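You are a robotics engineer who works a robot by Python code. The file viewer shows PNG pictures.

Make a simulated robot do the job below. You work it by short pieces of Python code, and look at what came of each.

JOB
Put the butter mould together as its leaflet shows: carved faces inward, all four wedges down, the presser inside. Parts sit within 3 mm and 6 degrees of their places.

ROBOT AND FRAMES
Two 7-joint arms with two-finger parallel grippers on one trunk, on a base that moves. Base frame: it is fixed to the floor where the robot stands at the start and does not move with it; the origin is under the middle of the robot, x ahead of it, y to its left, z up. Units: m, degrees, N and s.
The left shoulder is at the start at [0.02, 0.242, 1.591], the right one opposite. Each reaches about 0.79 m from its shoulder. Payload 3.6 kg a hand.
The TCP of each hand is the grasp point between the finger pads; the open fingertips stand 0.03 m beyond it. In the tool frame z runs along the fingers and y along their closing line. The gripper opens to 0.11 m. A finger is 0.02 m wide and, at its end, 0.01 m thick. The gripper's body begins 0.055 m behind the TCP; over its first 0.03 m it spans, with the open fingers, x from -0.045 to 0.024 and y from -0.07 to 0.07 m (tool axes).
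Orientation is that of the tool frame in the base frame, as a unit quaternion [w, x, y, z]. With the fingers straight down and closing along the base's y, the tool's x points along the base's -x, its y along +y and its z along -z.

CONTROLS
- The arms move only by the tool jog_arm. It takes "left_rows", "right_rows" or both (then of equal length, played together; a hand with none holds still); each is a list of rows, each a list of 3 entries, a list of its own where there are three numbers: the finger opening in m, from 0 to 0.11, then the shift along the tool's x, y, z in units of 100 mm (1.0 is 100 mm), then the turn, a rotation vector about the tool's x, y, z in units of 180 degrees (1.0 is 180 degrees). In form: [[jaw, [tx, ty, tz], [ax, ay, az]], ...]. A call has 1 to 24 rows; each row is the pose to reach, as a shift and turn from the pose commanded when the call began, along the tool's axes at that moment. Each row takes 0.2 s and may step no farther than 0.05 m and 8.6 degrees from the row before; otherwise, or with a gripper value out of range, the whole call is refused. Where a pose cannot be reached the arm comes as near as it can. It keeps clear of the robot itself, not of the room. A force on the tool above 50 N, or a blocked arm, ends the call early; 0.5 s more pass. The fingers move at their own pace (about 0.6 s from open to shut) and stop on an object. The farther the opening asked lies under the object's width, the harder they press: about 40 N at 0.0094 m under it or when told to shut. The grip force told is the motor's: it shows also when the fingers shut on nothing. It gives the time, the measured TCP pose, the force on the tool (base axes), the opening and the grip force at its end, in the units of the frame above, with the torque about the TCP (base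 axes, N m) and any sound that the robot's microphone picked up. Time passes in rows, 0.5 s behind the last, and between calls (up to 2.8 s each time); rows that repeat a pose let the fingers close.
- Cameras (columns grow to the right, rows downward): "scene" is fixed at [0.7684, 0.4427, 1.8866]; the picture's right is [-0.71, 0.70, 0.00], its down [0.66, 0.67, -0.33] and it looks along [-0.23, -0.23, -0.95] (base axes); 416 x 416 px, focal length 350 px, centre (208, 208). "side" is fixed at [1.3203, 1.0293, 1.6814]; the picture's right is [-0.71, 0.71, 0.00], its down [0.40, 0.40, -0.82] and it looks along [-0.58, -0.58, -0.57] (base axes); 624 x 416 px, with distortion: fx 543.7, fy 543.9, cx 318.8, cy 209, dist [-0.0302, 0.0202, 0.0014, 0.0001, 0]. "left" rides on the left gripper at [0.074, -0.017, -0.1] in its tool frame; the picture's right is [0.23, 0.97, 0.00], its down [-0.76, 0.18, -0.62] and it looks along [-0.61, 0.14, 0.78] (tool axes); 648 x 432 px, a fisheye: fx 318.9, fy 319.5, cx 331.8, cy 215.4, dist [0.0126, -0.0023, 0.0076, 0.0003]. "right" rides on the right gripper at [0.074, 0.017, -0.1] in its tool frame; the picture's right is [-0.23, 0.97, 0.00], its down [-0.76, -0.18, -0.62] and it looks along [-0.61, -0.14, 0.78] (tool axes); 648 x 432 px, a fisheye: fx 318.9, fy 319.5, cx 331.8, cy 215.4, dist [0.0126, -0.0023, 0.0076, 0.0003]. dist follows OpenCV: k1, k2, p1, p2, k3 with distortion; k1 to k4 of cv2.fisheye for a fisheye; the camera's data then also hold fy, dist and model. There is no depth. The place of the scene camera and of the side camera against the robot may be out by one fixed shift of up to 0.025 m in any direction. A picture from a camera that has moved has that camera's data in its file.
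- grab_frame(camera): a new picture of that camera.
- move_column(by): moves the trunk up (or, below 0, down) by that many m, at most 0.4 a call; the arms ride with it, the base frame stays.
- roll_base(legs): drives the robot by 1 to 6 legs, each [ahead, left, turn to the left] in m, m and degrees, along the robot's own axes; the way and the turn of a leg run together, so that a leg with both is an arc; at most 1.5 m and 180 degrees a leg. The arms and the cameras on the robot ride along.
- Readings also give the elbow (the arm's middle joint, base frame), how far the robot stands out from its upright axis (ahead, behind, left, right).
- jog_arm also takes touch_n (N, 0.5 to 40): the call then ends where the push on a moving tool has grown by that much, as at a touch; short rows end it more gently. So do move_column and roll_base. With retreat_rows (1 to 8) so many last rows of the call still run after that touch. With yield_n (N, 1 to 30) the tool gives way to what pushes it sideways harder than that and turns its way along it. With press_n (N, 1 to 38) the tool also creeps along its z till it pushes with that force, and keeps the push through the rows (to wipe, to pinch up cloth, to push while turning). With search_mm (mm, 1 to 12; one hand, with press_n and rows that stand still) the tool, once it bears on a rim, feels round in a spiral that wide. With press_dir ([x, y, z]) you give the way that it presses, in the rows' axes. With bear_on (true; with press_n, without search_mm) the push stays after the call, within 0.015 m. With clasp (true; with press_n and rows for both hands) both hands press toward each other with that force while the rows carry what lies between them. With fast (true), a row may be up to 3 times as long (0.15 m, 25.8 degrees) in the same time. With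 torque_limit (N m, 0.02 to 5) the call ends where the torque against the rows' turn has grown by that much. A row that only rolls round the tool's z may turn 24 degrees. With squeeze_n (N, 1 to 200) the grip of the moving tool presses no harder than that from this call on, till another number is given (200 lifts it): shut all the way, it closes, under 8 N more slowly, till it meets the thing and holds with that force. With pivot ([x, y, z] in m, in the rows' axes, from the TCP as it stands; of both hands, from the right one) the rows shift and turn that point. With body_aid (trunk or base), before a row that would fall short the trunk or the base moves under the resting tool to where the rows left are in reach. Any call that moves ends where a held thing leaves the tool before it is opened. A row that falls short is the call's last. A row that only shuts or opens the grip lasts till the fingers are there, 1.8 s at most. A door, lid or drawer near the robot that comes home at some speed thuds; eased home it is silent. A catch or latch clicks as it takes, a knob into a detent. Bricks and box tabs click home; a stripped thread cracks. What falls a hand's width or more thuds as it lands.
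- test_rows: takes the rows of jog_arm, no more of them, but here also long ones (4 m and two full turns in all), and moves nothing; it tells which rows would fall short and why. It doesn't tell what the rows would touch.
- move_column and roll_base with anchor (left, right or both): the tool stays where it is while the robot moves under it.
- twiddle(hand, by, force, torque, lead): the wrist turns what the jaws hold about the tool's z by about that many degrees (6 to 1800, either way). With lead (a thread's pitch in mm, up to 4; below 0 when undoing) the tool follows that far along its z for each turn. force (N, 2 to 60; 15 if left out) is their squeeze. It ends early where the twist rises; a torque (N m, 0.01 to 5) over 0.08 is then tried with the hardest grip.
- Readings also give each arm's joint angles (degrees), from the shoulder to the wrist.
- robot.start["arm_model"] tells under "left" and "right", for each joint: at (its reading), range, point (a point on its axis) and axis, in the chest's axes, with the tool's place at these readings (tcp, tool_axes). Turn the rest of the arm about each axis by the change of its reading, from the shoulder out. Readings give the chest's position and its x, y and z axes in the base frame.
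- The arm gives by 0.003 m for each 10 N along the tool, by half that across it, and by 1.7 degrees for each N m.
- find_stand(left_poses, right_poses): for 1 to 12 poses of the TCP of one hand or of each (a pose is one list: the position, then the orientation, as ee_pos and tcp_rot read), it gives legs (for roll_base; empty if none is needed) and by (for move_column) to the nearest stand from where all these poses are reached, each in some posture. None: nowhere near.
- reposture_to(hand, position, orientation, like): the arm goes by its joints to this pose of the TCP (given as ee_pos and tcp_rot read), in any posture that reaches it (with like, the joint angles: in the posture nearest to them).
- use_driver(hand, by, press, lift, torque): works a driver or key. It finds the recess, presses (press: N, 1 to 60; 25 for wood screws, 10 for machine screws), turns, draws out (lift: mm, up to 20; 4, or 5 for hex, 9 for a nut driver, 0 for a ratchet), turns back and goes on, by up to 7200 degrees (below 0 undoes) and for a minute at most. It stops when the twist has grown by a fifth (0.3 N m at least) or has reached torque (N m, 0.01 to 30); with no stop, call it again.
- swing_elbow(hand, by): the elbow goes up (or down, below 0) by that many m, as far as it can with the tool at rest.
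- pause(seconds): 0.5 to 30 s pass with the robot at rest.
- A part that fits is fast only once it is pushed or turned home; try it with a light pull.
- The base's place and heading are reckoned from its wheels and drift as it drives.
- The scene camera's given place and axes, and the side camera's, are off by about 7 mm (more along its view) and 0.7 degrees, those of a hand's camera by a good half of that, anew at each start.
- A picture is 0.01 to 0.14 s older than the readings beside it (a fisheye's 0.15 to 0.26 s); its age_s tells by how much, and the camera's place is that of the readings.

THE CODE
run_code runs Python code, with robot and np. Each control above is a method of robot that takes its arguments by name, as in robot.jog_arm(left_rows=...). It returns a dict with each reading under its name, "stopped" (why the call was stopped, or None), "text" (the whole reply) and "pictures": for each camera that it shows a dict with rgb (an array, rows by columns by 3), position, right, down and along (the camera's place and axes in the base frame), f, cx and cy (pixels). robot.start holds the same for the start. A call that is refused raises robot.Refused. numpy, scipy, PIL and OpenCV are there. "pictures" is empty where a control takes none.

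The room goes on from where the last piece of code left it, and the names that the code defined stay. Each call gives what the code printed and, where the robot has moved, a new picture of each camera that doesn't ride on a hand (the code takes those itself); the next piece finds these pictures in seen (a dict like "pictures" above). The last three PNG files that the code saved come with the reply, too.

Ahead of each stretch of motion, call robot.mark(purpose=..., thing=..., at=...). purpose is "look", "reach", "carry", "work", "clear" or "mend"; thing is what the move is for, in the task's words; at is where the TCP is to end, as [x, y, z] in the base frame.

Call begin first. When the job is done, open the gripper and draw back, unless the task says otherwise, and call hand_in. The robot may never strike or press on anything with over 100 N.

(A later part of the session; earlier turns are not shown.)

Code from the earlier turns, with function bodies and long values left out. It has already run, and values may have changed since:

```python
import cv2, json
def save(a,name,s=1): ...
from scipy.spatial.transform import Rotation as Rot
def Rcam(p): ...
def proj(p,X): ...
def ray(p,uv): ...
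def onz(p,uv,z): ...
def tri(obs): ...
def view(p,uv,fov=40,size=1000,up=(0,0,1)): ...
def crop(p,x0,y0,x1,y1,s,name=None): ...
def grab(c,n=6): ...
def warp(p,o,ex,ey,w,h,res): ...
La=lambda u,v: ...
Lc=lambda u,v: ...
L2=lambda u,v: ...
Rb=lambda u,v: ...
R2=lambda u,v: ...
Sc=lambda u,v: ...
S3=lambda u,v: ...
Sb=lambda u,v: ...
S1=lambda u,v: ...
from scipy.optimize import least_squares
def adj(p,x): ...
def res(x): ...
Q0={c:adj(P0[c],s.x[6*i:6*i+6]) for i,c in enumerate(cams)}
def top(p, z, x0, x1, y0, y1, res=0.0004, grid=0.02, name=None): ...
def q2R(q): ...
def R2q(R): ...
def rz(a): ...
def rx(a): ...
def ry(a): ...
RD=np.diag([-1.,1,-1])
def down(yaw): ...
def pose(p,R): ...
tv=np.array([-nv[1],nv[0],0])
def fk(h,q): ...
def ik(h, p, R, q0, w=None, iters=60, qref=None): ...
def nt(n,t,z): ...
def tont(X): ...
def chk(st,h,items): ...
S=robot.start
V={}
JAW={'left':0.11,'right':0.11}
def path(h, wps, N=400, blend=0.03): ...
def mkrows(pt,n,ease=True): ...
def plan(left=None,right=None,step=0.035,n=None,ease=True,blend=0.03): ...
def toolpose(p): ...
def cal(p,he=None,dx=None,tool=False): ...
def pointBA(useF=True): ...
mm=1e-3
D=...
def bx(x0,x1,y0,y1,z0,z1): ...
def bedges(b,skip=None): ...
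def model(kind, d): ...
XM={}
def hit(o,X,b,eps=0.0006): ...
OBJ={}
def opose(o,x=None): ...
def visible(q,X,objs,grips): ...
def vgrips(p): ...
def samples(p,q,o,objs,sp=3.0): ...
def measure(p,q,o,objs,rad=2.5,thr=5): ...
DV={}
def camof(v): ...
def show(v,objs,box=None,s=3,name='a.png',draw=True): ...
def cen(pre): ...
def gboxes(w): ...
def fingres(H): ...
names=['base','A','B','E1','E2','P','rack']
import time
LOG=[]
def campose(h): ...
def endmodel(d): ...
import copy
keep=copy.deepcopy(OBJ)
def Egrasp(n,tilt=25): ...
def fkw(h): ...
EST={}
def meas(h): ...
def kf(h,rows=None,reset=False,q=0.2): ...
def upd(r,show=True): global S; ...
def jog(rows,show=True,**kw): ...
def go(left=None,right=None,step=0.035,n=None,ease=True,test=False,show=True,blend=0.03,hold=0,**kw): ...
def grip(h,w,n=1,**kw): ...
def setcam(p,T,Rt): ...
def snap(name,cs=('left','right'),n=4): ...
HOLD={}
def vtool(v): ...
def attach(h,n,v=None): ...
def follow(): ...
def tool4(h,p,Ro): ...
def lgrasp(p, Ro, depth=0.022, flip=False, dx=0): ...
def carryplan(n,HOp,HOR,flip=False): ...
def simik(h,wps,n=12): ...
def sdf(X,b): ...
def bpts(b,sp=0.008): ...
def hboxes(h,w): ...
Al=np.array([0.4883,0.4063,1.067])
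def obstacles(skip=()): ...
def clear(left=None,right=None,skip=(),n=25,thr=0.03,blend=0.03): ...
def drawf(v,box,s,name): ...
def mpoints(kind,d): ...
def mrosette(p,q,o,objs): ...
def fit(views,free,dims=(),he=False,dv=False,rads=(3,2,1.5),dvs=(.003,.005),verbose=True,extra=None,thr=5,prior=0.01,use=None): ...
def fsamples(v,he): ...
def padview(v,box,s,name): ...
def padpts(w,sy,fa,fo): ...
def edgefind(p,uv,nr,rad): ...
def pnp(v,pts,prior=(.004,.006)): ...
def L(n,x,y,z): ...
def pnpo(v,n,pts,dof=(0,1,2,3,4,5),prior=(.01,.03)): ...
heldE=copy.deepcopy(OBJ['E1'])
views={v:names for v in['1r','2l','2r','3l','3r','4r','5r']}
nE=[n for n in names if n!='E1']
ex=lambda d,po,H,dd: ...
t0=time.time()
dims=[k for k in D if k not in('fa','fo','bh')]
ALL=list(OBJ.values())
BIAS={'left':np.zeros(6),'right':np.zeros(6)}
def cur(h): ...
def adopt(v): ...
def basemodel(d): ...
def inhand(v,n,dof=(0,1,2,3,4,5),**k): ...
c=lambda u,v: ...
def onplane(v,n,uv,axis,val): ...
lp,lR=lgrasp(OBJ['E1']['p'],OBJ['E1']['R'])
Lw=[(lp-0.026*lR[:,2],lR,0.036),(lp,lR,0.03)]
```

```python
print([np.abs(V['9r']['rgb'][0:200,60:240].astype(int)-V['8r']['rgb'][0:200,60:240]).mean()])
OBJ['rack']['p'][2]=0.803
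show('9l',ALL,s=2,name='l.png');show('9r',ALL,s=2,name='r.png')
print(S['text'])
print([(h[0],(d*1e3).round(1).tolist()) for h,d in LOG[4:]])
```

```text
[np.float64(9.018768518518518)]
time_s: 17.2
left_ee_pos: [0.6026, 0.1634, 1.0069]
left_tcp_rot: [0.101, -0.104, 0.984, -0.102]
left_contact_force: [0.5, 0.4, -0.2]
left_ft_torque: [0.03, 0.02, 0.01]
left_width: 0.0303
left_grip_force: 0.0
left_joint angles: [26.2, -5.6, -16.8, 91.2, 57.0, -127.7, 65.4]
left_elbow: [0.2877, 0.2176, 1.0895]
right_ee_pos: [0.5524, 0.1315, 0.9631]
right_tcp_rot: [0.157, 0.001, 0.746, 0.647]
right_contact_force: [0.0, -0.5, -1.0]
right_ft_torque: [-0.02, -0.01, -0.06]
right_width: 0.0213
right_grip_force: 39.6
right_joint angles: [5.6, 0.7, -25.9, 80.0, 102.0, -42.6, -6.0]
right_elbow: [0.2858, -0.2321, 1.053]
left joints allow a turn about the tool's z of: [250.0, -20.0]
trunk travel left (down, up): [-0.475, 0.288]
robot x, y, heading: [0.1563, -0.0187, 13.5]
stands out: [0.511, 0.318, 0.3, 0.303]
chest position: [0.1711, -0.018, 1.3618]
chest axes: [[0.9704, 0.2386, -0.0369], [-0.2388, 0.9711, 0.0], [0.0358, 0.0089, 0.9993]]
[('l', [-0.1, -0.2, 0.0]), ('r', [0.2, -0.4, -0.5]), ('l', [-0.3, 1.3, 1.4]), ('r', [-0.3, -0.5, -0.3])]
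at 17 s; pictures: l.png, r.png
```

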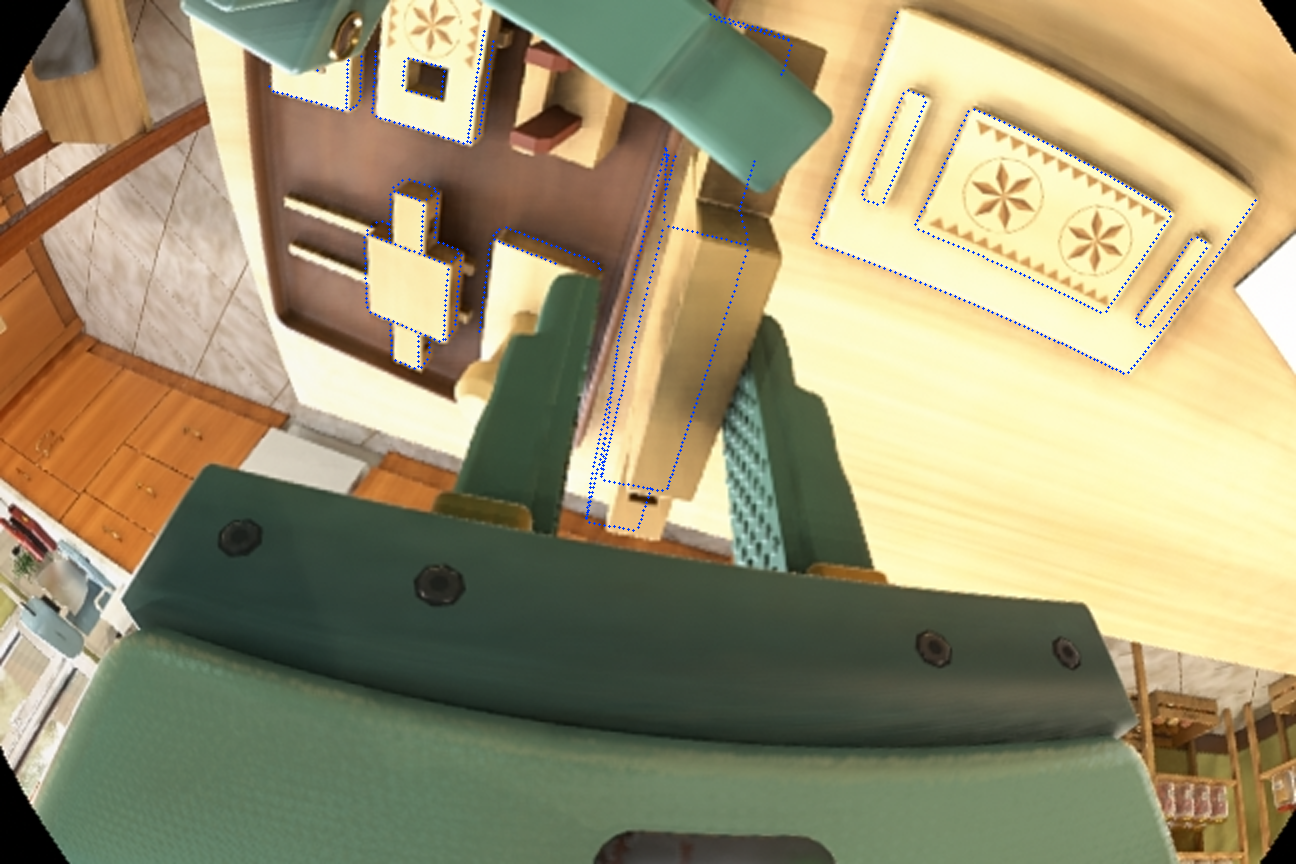

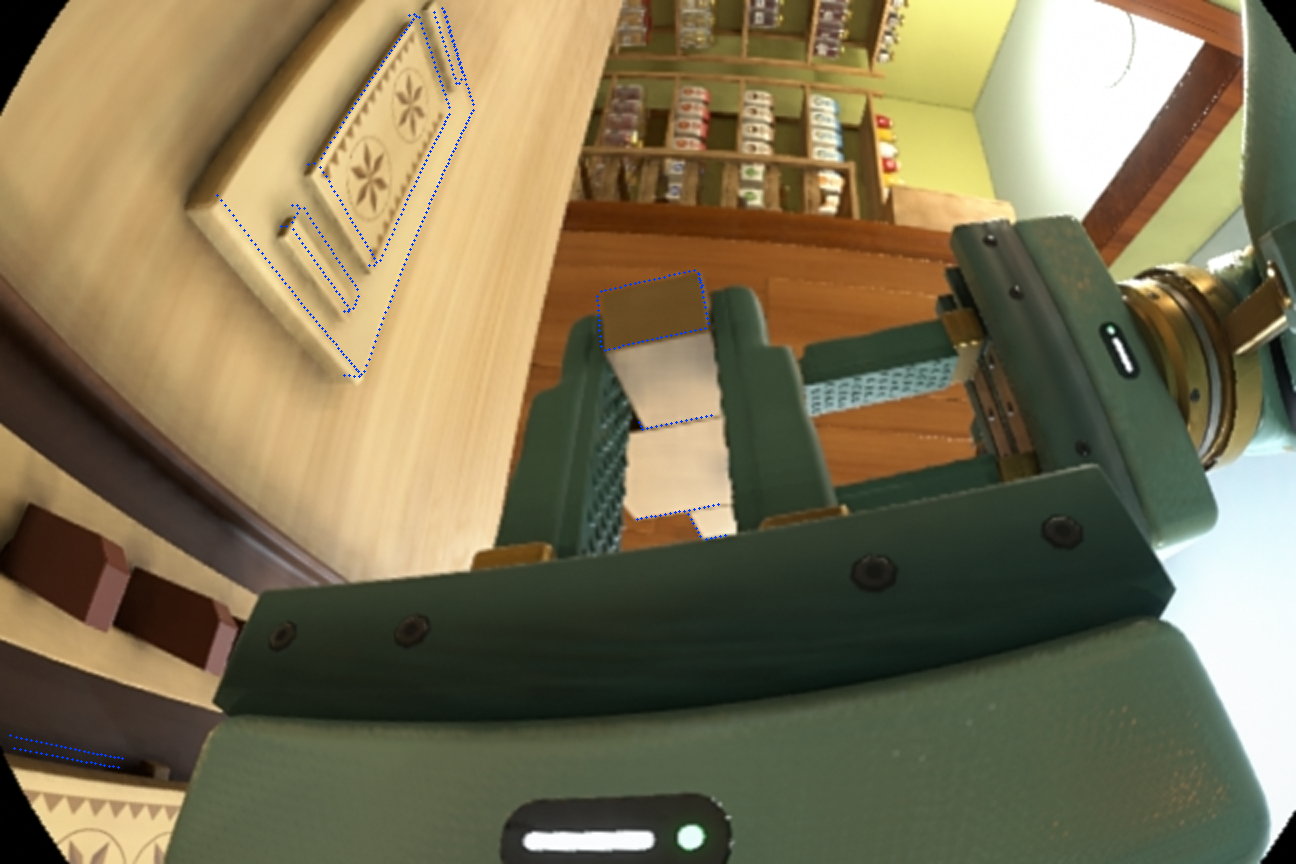

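```python
upd(robot.pause(seconds=0.5))
BIAS={'left':np.zeros(6),'right':np.zeros(6)}
for h in('left','right'): print(h,tont(EST[h][0]).round(4),tont(meas(h)[0]).round(4));kf(h,reset=True)
snap('10')
fit({'10l':nE,'10r':['base']},{},dv=True,rads=(4,2.5,1.5))
adopt('10l');adopt('10r')
follow();print(tont(OBJ['E1']['p']))
fit({'10l':['E1']},{'E1':(0,1,2,3,4,5)},rads=(5,3,2,1.3),prior=.005)
attach('left','E1');del HOLD['left']
show('10l',[OBJ['E1']],(230,0,430,280),4,'a.png')
```

```text
t 17.7 stopped: None [] chest z 1.3619
  l nt [0.624  0.0204 1.0069] F [0.2, 0.6, -0.3] T [0.02, 0.0, 0.02] w 0.0303 g 0.1 q [26, -6, -17, 91, 57, -128, 65] el [0.33  0.146 1.09 ]
  r nt [5.677e-01 9.000e-04 9.632e-01] F [-0.5, -1.2, -0.9] T [0.01, 0.06, -0.02] w 0.0213 g 39.6 q [6, 1, -26, 80, 102, -43, -6] el [ 0.225 -0.292  1.053]
left [0.6244 0.0207 1.0068] [0.6244 0.0206 1.0068]
right [0.5688 0.0016 0.9641] [0.5685 0.0014 0.964 ]
n 832 ros 4 rms 0.294
  10l [-0.66  1.18 -0.24  0.75 -2.1   0.59] sd [0.27 0.25 0.12 1.01 1.39 0.47]
  10r [ 0.58  0.02 -1.09 -0.32  4.38  3.88] sd [0.6  0.29 0.68 2.35 2.34 2.18]
bias left [-0.7  1.2 -0.2  0.8 -2.1  0.6]
bias right [ 0.6  0.  -1.1 -0.3  4.4  3.9]
[0.63040152 0.0212972  0.96802268]
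n 230 ros 0 rms 0.356
  E1 nt [0.6296 0.0208 0.9695] rpy [77.87 -9.27 12.99] sd [0.11 0.04 0.16 1.58 1.75 1.  ]
in hand [ 1.12  7.28 36.73] [ -89.23   -1.13 -179.95]
at 18 s; pictures: scene, side, a.png
```

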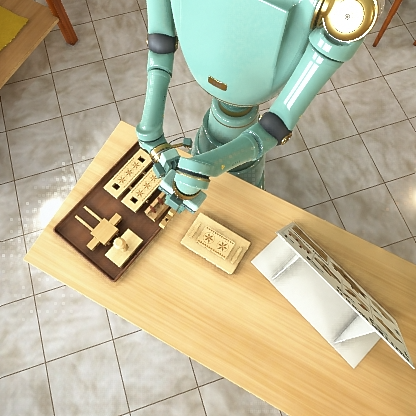

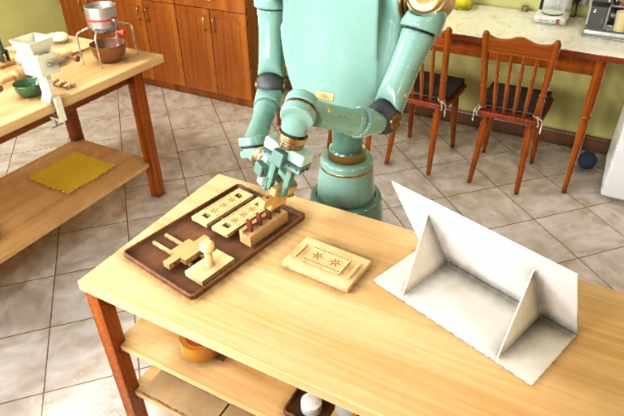

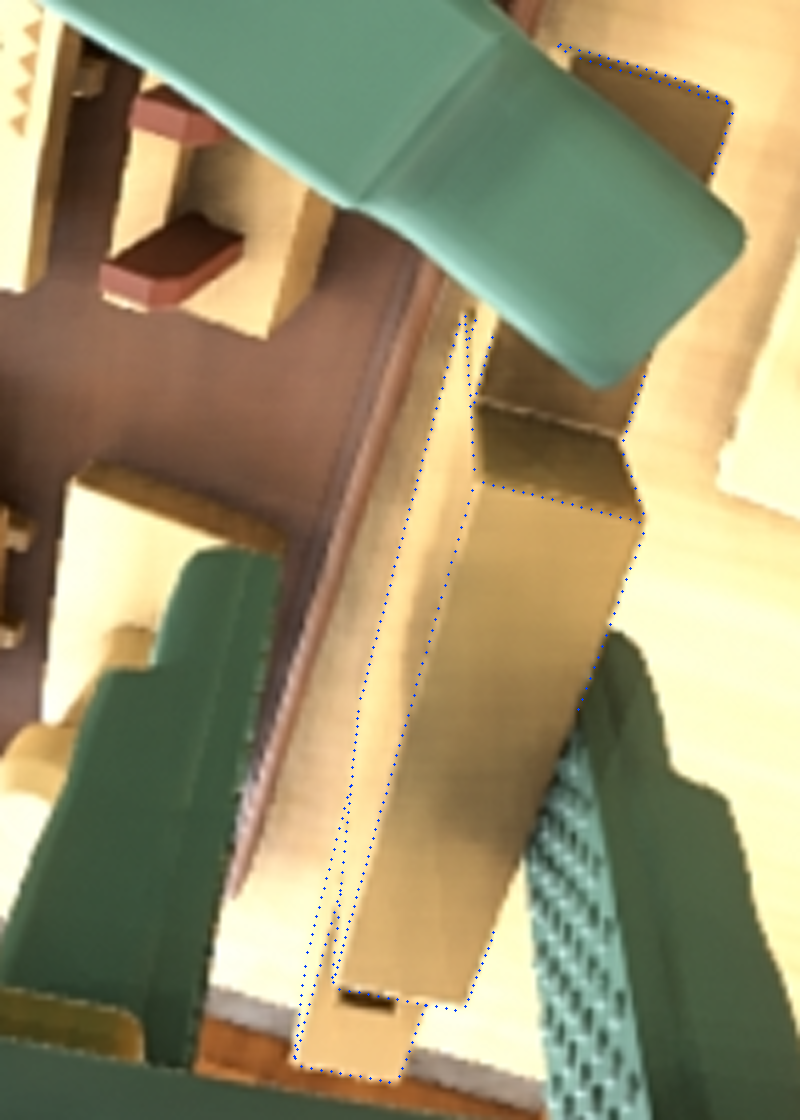

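```python
attach('right','E1')
lp,lR=lgrasp(OBJ['E1']['p'],OBJ['E1']['R'])
robot.mark(purpose='reach',thing='end board',at=lp.tolist())
rows=plan([(lp,lR,0.026)],n=2);last=rows['left_rows'][-1];rows['left_rows']+=[[0.02,last[1],last[2]]]+[[0.0,last[1],last[2]]]*3
jog(rows)
snap('11',('left',))
fit({'11l':nE},{},dv=True,rads=(3,1.5));fit({'11l':['E1']},{'E1':(0,1,2,3,4,5)},rads=(3,2,1.3),prior=.005)
attach('left','E1','11l');print(tont(lp),tont(cur('left')[0]))
show('11l',[OBJ['E1']],(230,0,430,280),4,'a.png')
```

```text
in hand [-46.76   0.83  43.62] [ 179.52  -24.72 -179.97]
t 19.8 stopped: None ["left joints allow a turn about the tool's z of: [250.0, -20.0]"] chest z 1.3619
  l nt [0.6228 0.0292 1.0072] F [2.2, -0.1, 0.7] T [-0.03, 0.01, 0.02] w 0.0149 g 39.8 q [26, -6, -16, 91, 58, -130, 66] el [0.334 0.149 1.091]
  r nt [0.5681 0.002  0.9639] F [-1.1, -0.8, -1.6] T [-0.01, 0.0, -0.01] w 0.0213 g 40.5 q [6, 1, -26, 80, 102, -43, -6] el [ 0.225 -0.292  1.053]
n 631 ros 2 rms 0.294
  11l [ 0.07 -0.01 -0.1  -1.01 -1.53 -0.57] sd [0.26 0.24 0.12 0.99 1.38 0.46]
n 134 ros 0 rms 0.36
  E1 nt [0.6292 0.0215 0.9694] rpy [77.91 -9.27 13.3 ] sd [0.12 0.05 0.24 1.85 2.36 1.36]
in hand [-0.37 -0.06 37.97] [-8.9880e+01  1.0000e-01  1.7964e+02]
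[0.62369351 0.0288251  1.00617319] [0.62284935 0.02963639 1.0060967 ]
at 20 s; pictures: scene, side, a.png
```

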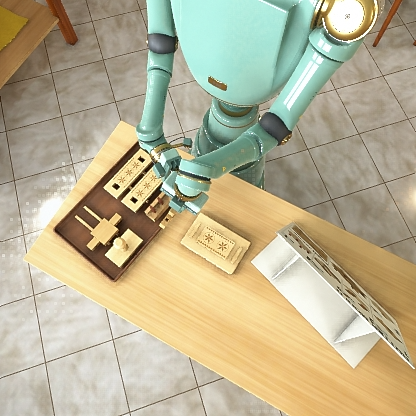

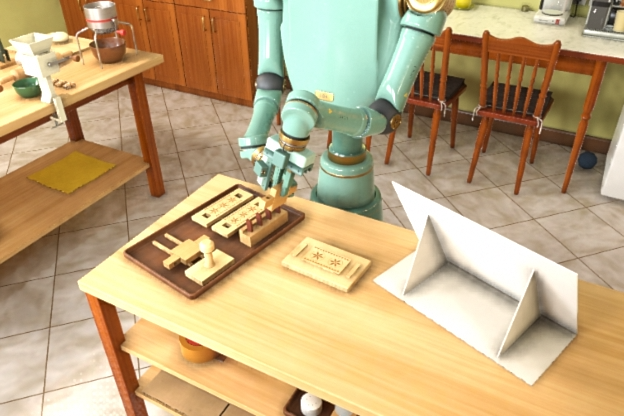

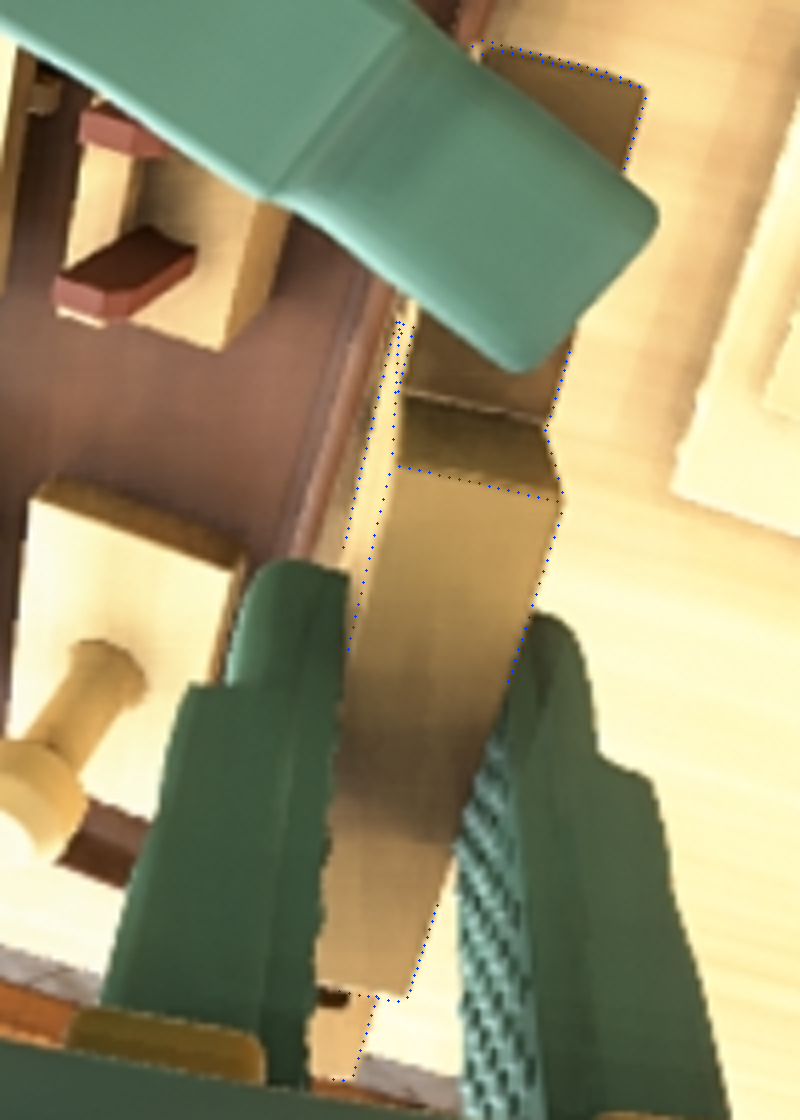

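```python
adopt('11l');del HOLD['right']
def slot(x,y,z,R=np.eye(3)): b=OBJ['base'];return b['p']+b['R']@np.array([x,y,z])*mm,b['R']@R
def release(h,w,n=2):
    return grip(h,w,n,show=False)
T,R=cur('right');p2,R2_=Egrasp('E2')
Rw=[(T-0.05*R[:,2],R,0.04),(p2-0.05*R2_[:,2]+[-0.02,0,0.045],rz(7.5)@rx(20)@ry(-25)@RD,0.04),(p2-0.035*R2_[:,2],R2_,0.04)]
Tl,Rl=cur('left')
Lw=[(Tl+0.02*tv,Rl),tool4('left',*slot(0,63.3,30+45,rx(90))),tool4('left',*slot(0,63.3,30+12,rx(90)))]
JAW['right']=0.04;S['right_width']=0.04
clear(Lw,Rw);go(Lw,Rw,test=True);simik('left',Lw)
```

```text
bias left [-0.6  1.2 -0.3 -0.3 -3.6  0. ]
clearances: [('l.held', 'base', (5.0), 1.0), ('r.tips', 'l.held', (6.7), 0.0), ('l.held', 'r.tips', (7.2), 0.0), ('l.held', 'r.fing', (8.1), 0.0), ('r.fing', 'l.held', (8.1), 0.0), ('l.wrist', 'leaflet', (11.0), 1.0), ('r.tips', 'E2', (16.5), 1.0), ('l.body', 'leaflet', (21.4), 1.0), ('r.body', 'rack', (23.2), 0.0), ('l.held', 'table', (24.1), 1.0), ('r.tips', 'l.tips', (28.7), 0.0), ('l.tips', 'r.tips', (28.7), 0.0), ('l.fing', 'r.tips', (28.7), 0.0), ('r.tips', 'l.fing', (28.7), 0.0)]
16 every row is in reach
left err 0.0000 [  28.   16.  -19.   71.   59. -112.   48.] elbow [0.336 0.264 1.102]
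at 20 s; pictures: scene, side
```

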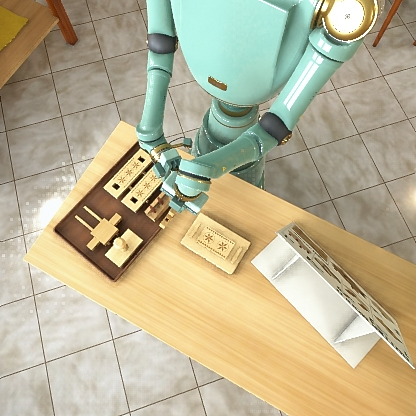

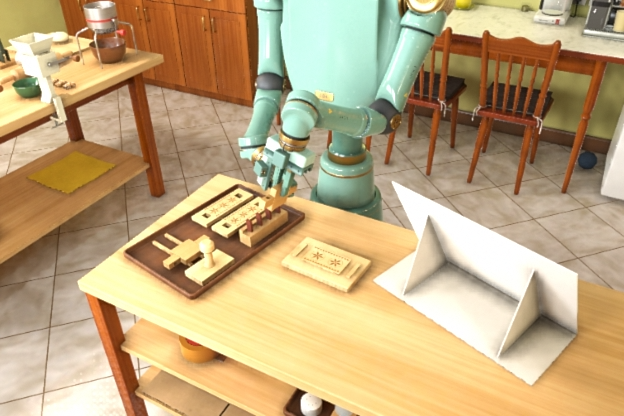

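```python
def armview(h='left',name='a.png'):
    out=[]
    t,R,pts,axs=fk(h,S[h+'_joint angles']);C=np.array(S['chest axes']).T;c0=np.array(S['chest position']);W=pts@C.T+c0
    for c,s,hw in(('scene',6,65),('side',6,65)):
        q=dict(Q0[c]);q['rgb']=grab(c,3)['rgb'];m=proj(q,(W[5]*2+W[3])/3).astype(int);x0,y0=max(0,m[0]-hw),max(0,m[1]-hw);a=crop(q,x0,y0,x0+2*hw,y0+2*hw,s).copy()
        for X,r in[(W[5],0.05),(W[5]+(W[3]-W[5])*0.2,0.04),(W[5]+(W[3]-W[5])*0.4,0.04),(W[3],0.05),(Al,0.005)]:
            u=(proj(q,X)-[x0,y0])*s;rr=r/((X-q['position'])@q['along'])*q['f']*s;cv2.circle(a,(int(u[0]),int(u[1])),int(rr),(255,0,0),1)
        out.append(a)
    save(np.hstack(out),name);print('axis6',tont(C@axs[5]).round(2),'wrist',tont(W[5]).round(3))
armview()
```

```text
axis6 [-0.87 -0.24  0.43] wrist [0.594 0.07  1.19 ]
at 20 s; pictures: a.png
```

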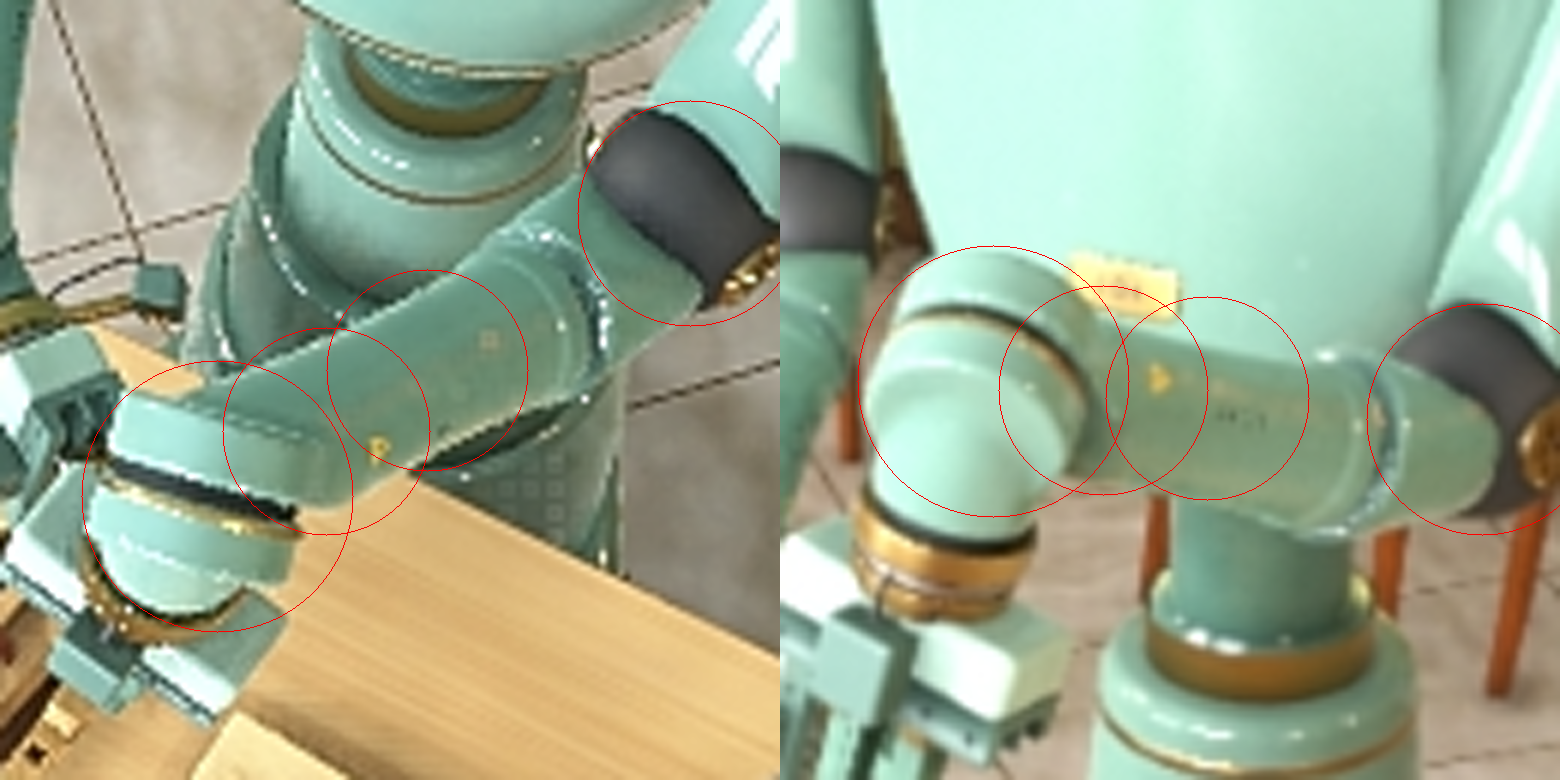

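```python
robot.mark(purpose='clear',thing='end board',at=cur('right')[0].tolist())
release('right',0.04,1)
robot.mark(purpose='carry',thing='end board',at=Lw[-1][0].tolist())
go(Lw,Rw,hold=2);follow()
snap('12')
fit({'12l':['E1']},{'E1':(0,1,2,3,4,5)},rads=(2,1.3),prior=.003);attach('left','E1','12l')
fit({'12l':['base','E1'],'12r':nE},{},dv=True,rads=(3,2,1.3),use=nE)
adopt('12l');adopt('12r');follow()
def rel(n,ref='base'):
    b=OBJ[ref];o=OBJ[n];print(n,'in',ref,(b['R'].T@(o['p']-b['p'])/mm).round(2),Rot.from_matrix(b['R'].T@o['R']).as_euler('xyz',degrees=True).round(2))
rel('E1')
show('12l',ALL,(60,0,520,300),3,'a.png');show('12r',ALL,s=2,name='b.png');armview(name='c.png')
```

```text
t 24.3 stopped: None ["left joints allow a turn about the tool's z of: [230.0, -150.0]", "right joints allow a turn about the tool's z of: [100.0, -260.0]"] chest z 1.3621
  l nt [0.6214 0.2155 0.8917] F [-0.1, 0.2, -0.3] T [-0.03, 0.01, 0.0] w 0.0149 g 40.0 q [27, 12, -12, 70, 54, -114, 44] el [0.333 0.244 1.093]
  r nt [ 0.7081 -0.153   0.874 ] F [-0.8, -0.1, 0.4] T [-0.01, -0.01, 0.02] w 0.0403 g 0.0 q [36, -1, -37, 52, 23, -72, 61] el [ 0.38  -0.275  1.116]
n 184 ros 0 rms 0.328
  E1 nt [0.6215 0.2167 0.854 ] rpy [89.73  0.11 13.4 ] sd [0.09 0.07 0.26 1.67 2.34 1.25]
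in hand [-6.300e-01  1.000e-02  3.851e+01] [-9.0110e+01  9.0000e-02  1.7968e+02]
n 637 ros 1 rms 0.328
  12l [ 0.48  1.36 -0.76  0.97  2.99  2.26] sd [0.14 0.16 0.19 1.57 1.44 1.08]
  12r [-0.11 -0.18  1.58  3.62  7.6  -2.68] sd [0.09 0.2  0.1  1.39 1.46 1.05]
bias left [-0.1  2.5 -1.1  0.7 -0.6  2.3]
bias right [ 0.5 -0.2  0.5  3.3 12.   1.2]
E1 in base [ 0.68 64.66 40.16] [8.982e+01 2.700e-01 5.000e-02]
axis6 [-0.6  -0.62  0.51] wrist [0.624 0.218 1.082]
at 24 s; pictures: scene, side, a.png, b.png, c.png
```

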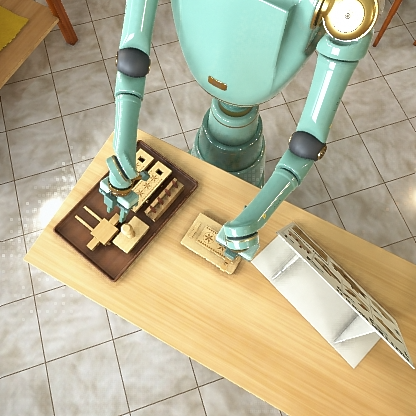

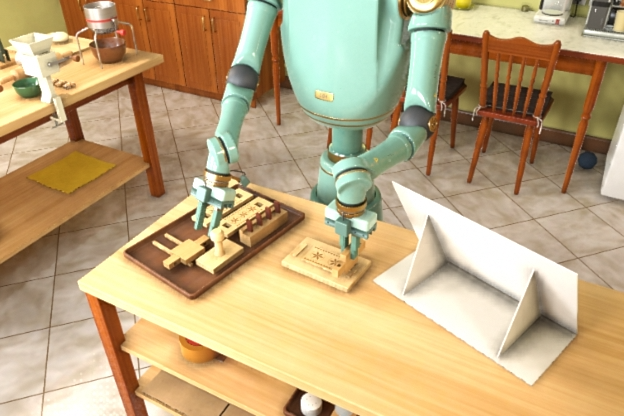

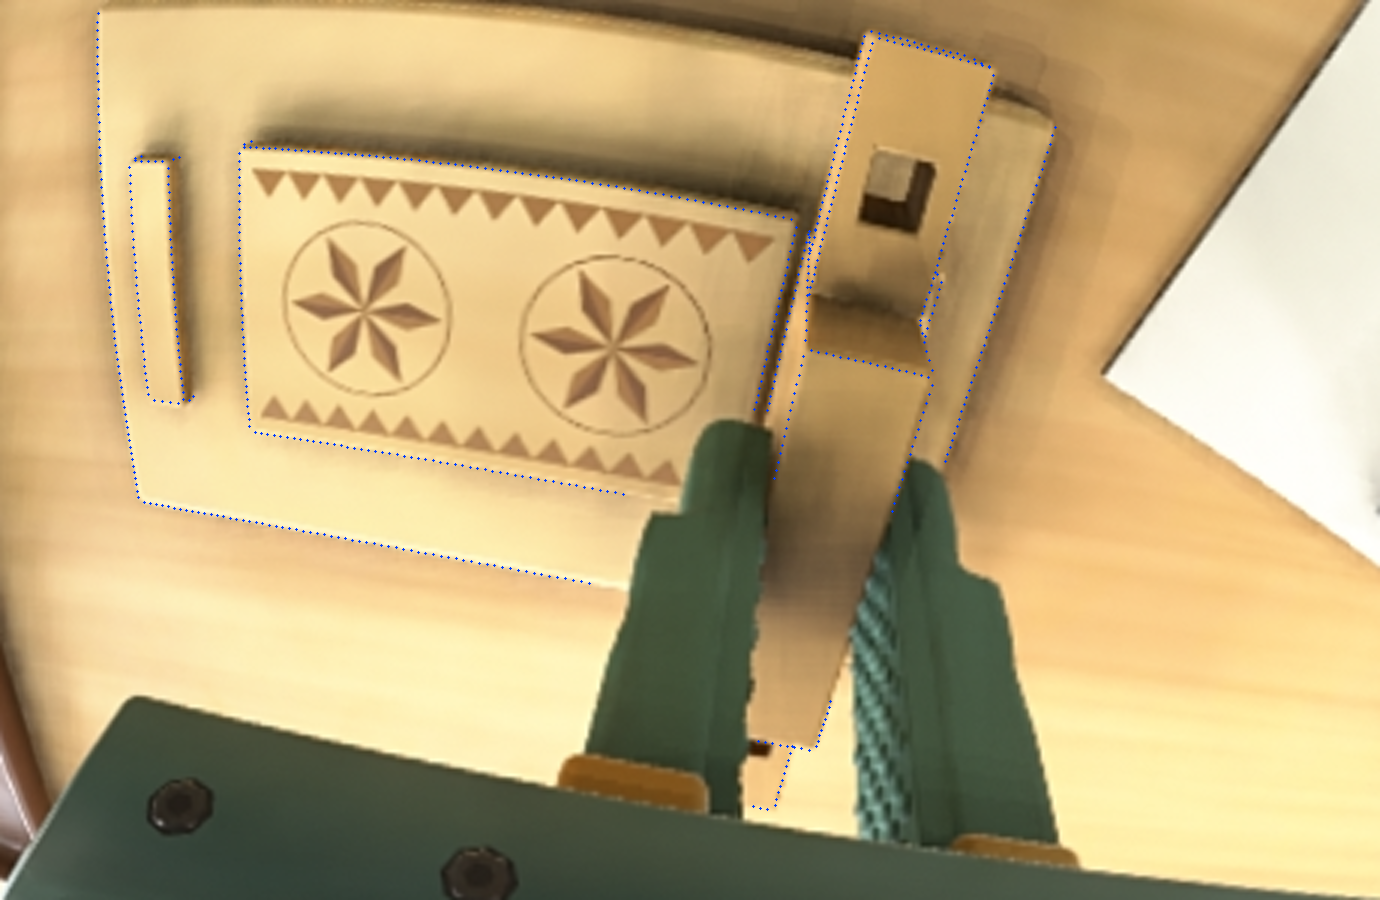

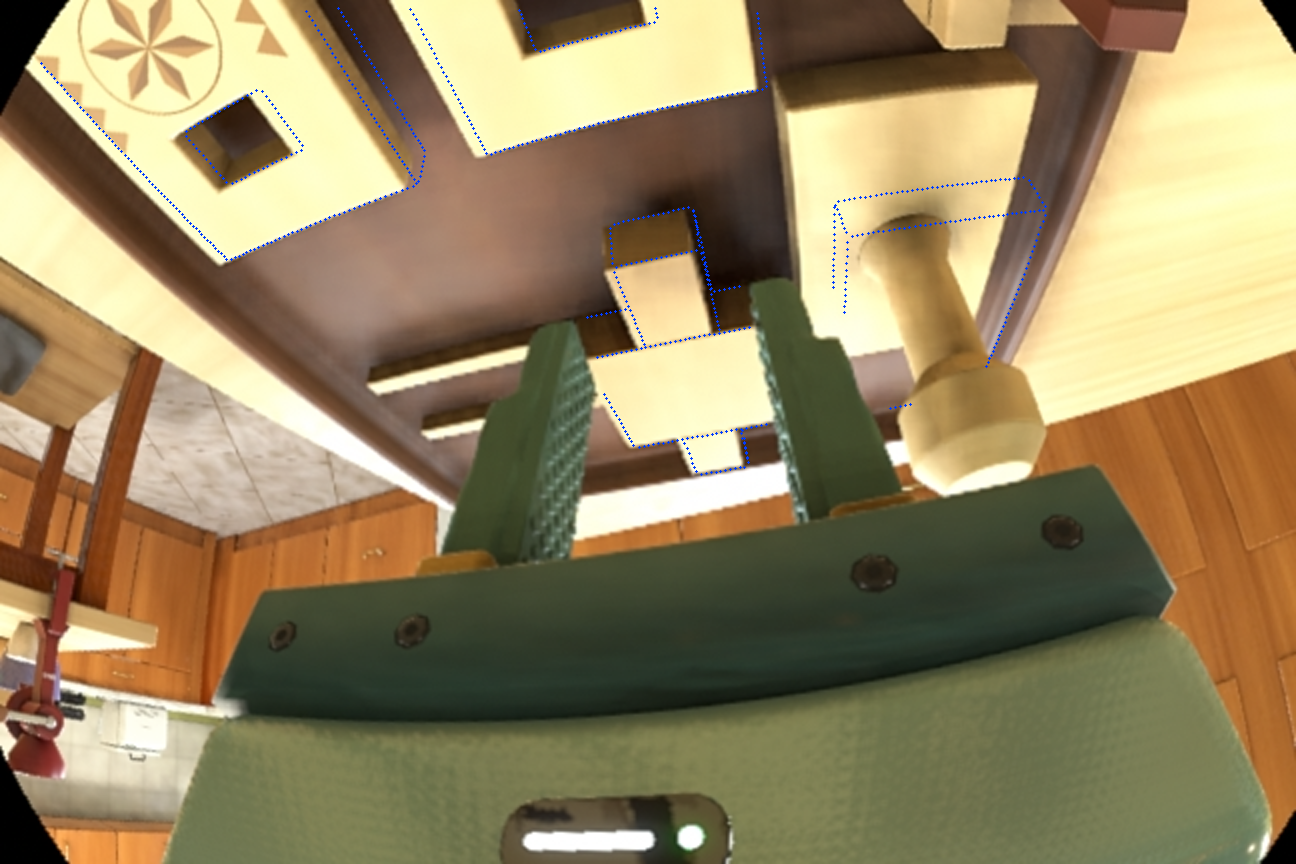

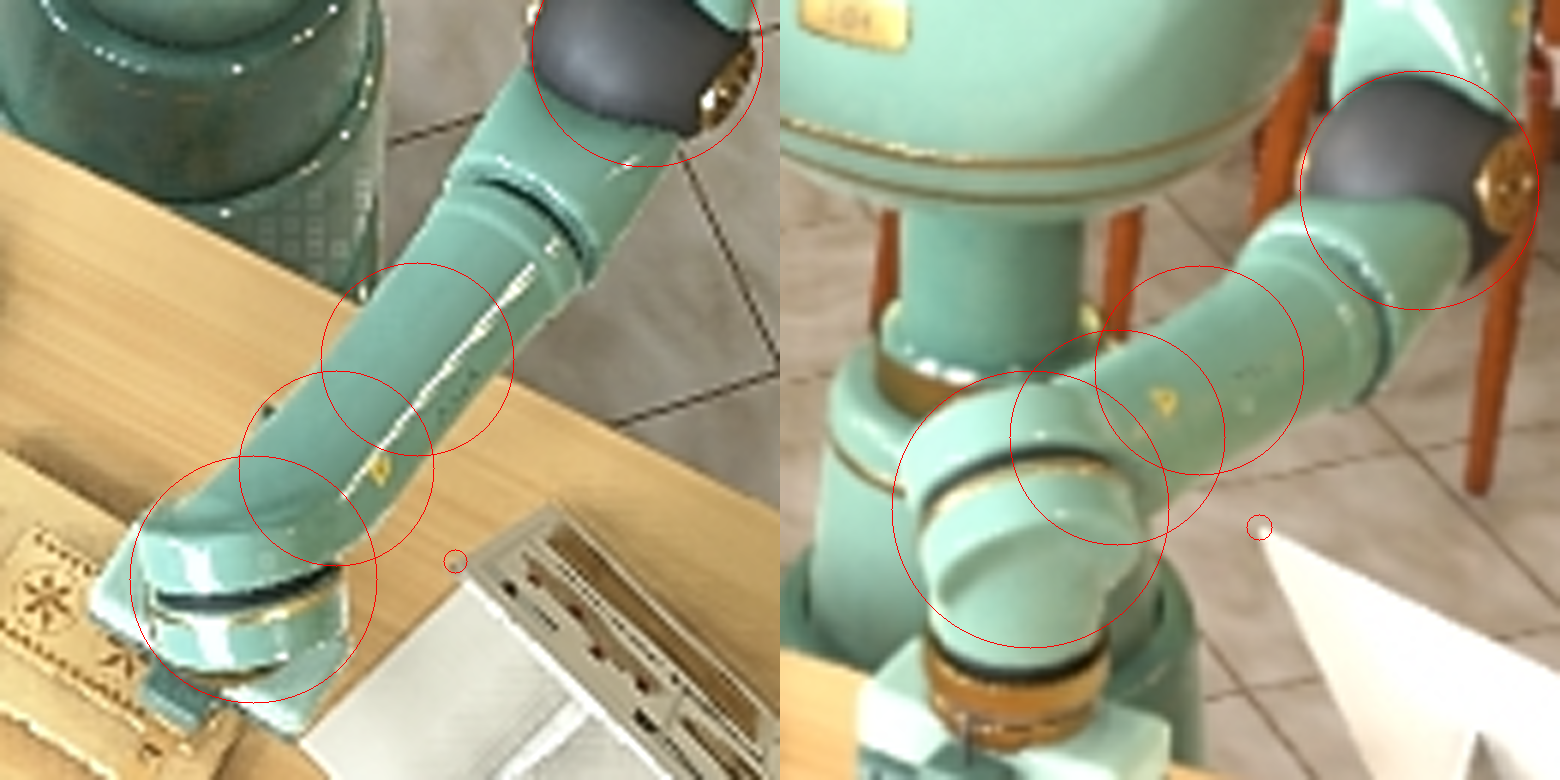

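```python
snap('12',('scene','side'))
def fx(v): q=dict(Q0['scene' if v[-1]=='c' else 'side']);q['rgb']=V[v]['rgb'];return q
a=top(fx('12c'),0.82,0.45,0.92,-0.17,0.2,res=0.0005);b=top(Q0['scene'],0.82,0.45,0.92,-0.17,0.2,res=0.0005);save(np.hstack([b,a]),'a.png')
DV['12r']=np.zeros(6);setcam(V['12r'],*EST['right'])
fit({'12r':['A','B','E2']},{},dv=True,rads=(6,4,2,1.3));adopt('12r')
o=OBJ['P'];old=o['p'].copy();o['p']=o['p']-0.05*o['R'][:,0]
pnpo('12r','P',[((-54.2,-31.1,14.2),(787/2,112/2)),((-54.2,31.1,14.2),(1036/2,84/2)),((-54.2,-31.1,0),(774/2,76/2)),((-54.2,31.1,0),(1017/2,48/2))],dof=(0,1,5),prior=(.05,.3))
fit({'12r':['P']},{'P':(0,1,5)},rads=(4,2,1.3));print('presser moved',(o['p']-old).round(4))
show('12r',ALL,s=2,name='b.png');crop(V['12s'],110,150,320,310,6,'c.png')
```

```text
n 488 ros 0 rms 0.344
  12r [ 0.5   2.08 -0.46  5.28  1.54  1.83] sd [0.07 0.06 0.09 1.01 0.9  0.59]
bias right [ 0.5  2.1 -0.5  5.3  1.5  1.8]
P [  6.2 -11.1   0.    0.    0.   13.1] 3.3
n 147 ros 0 rms 0.376
  P nt [ 0.7457 -0.088   0.8053] rpy [0.  0.  8.4] sd [0.06 0.07 2.04]
presser moved [-0.0427 -0.0176  0.    ]
at 24 s; pictures: a.png, b.png, c.png
```

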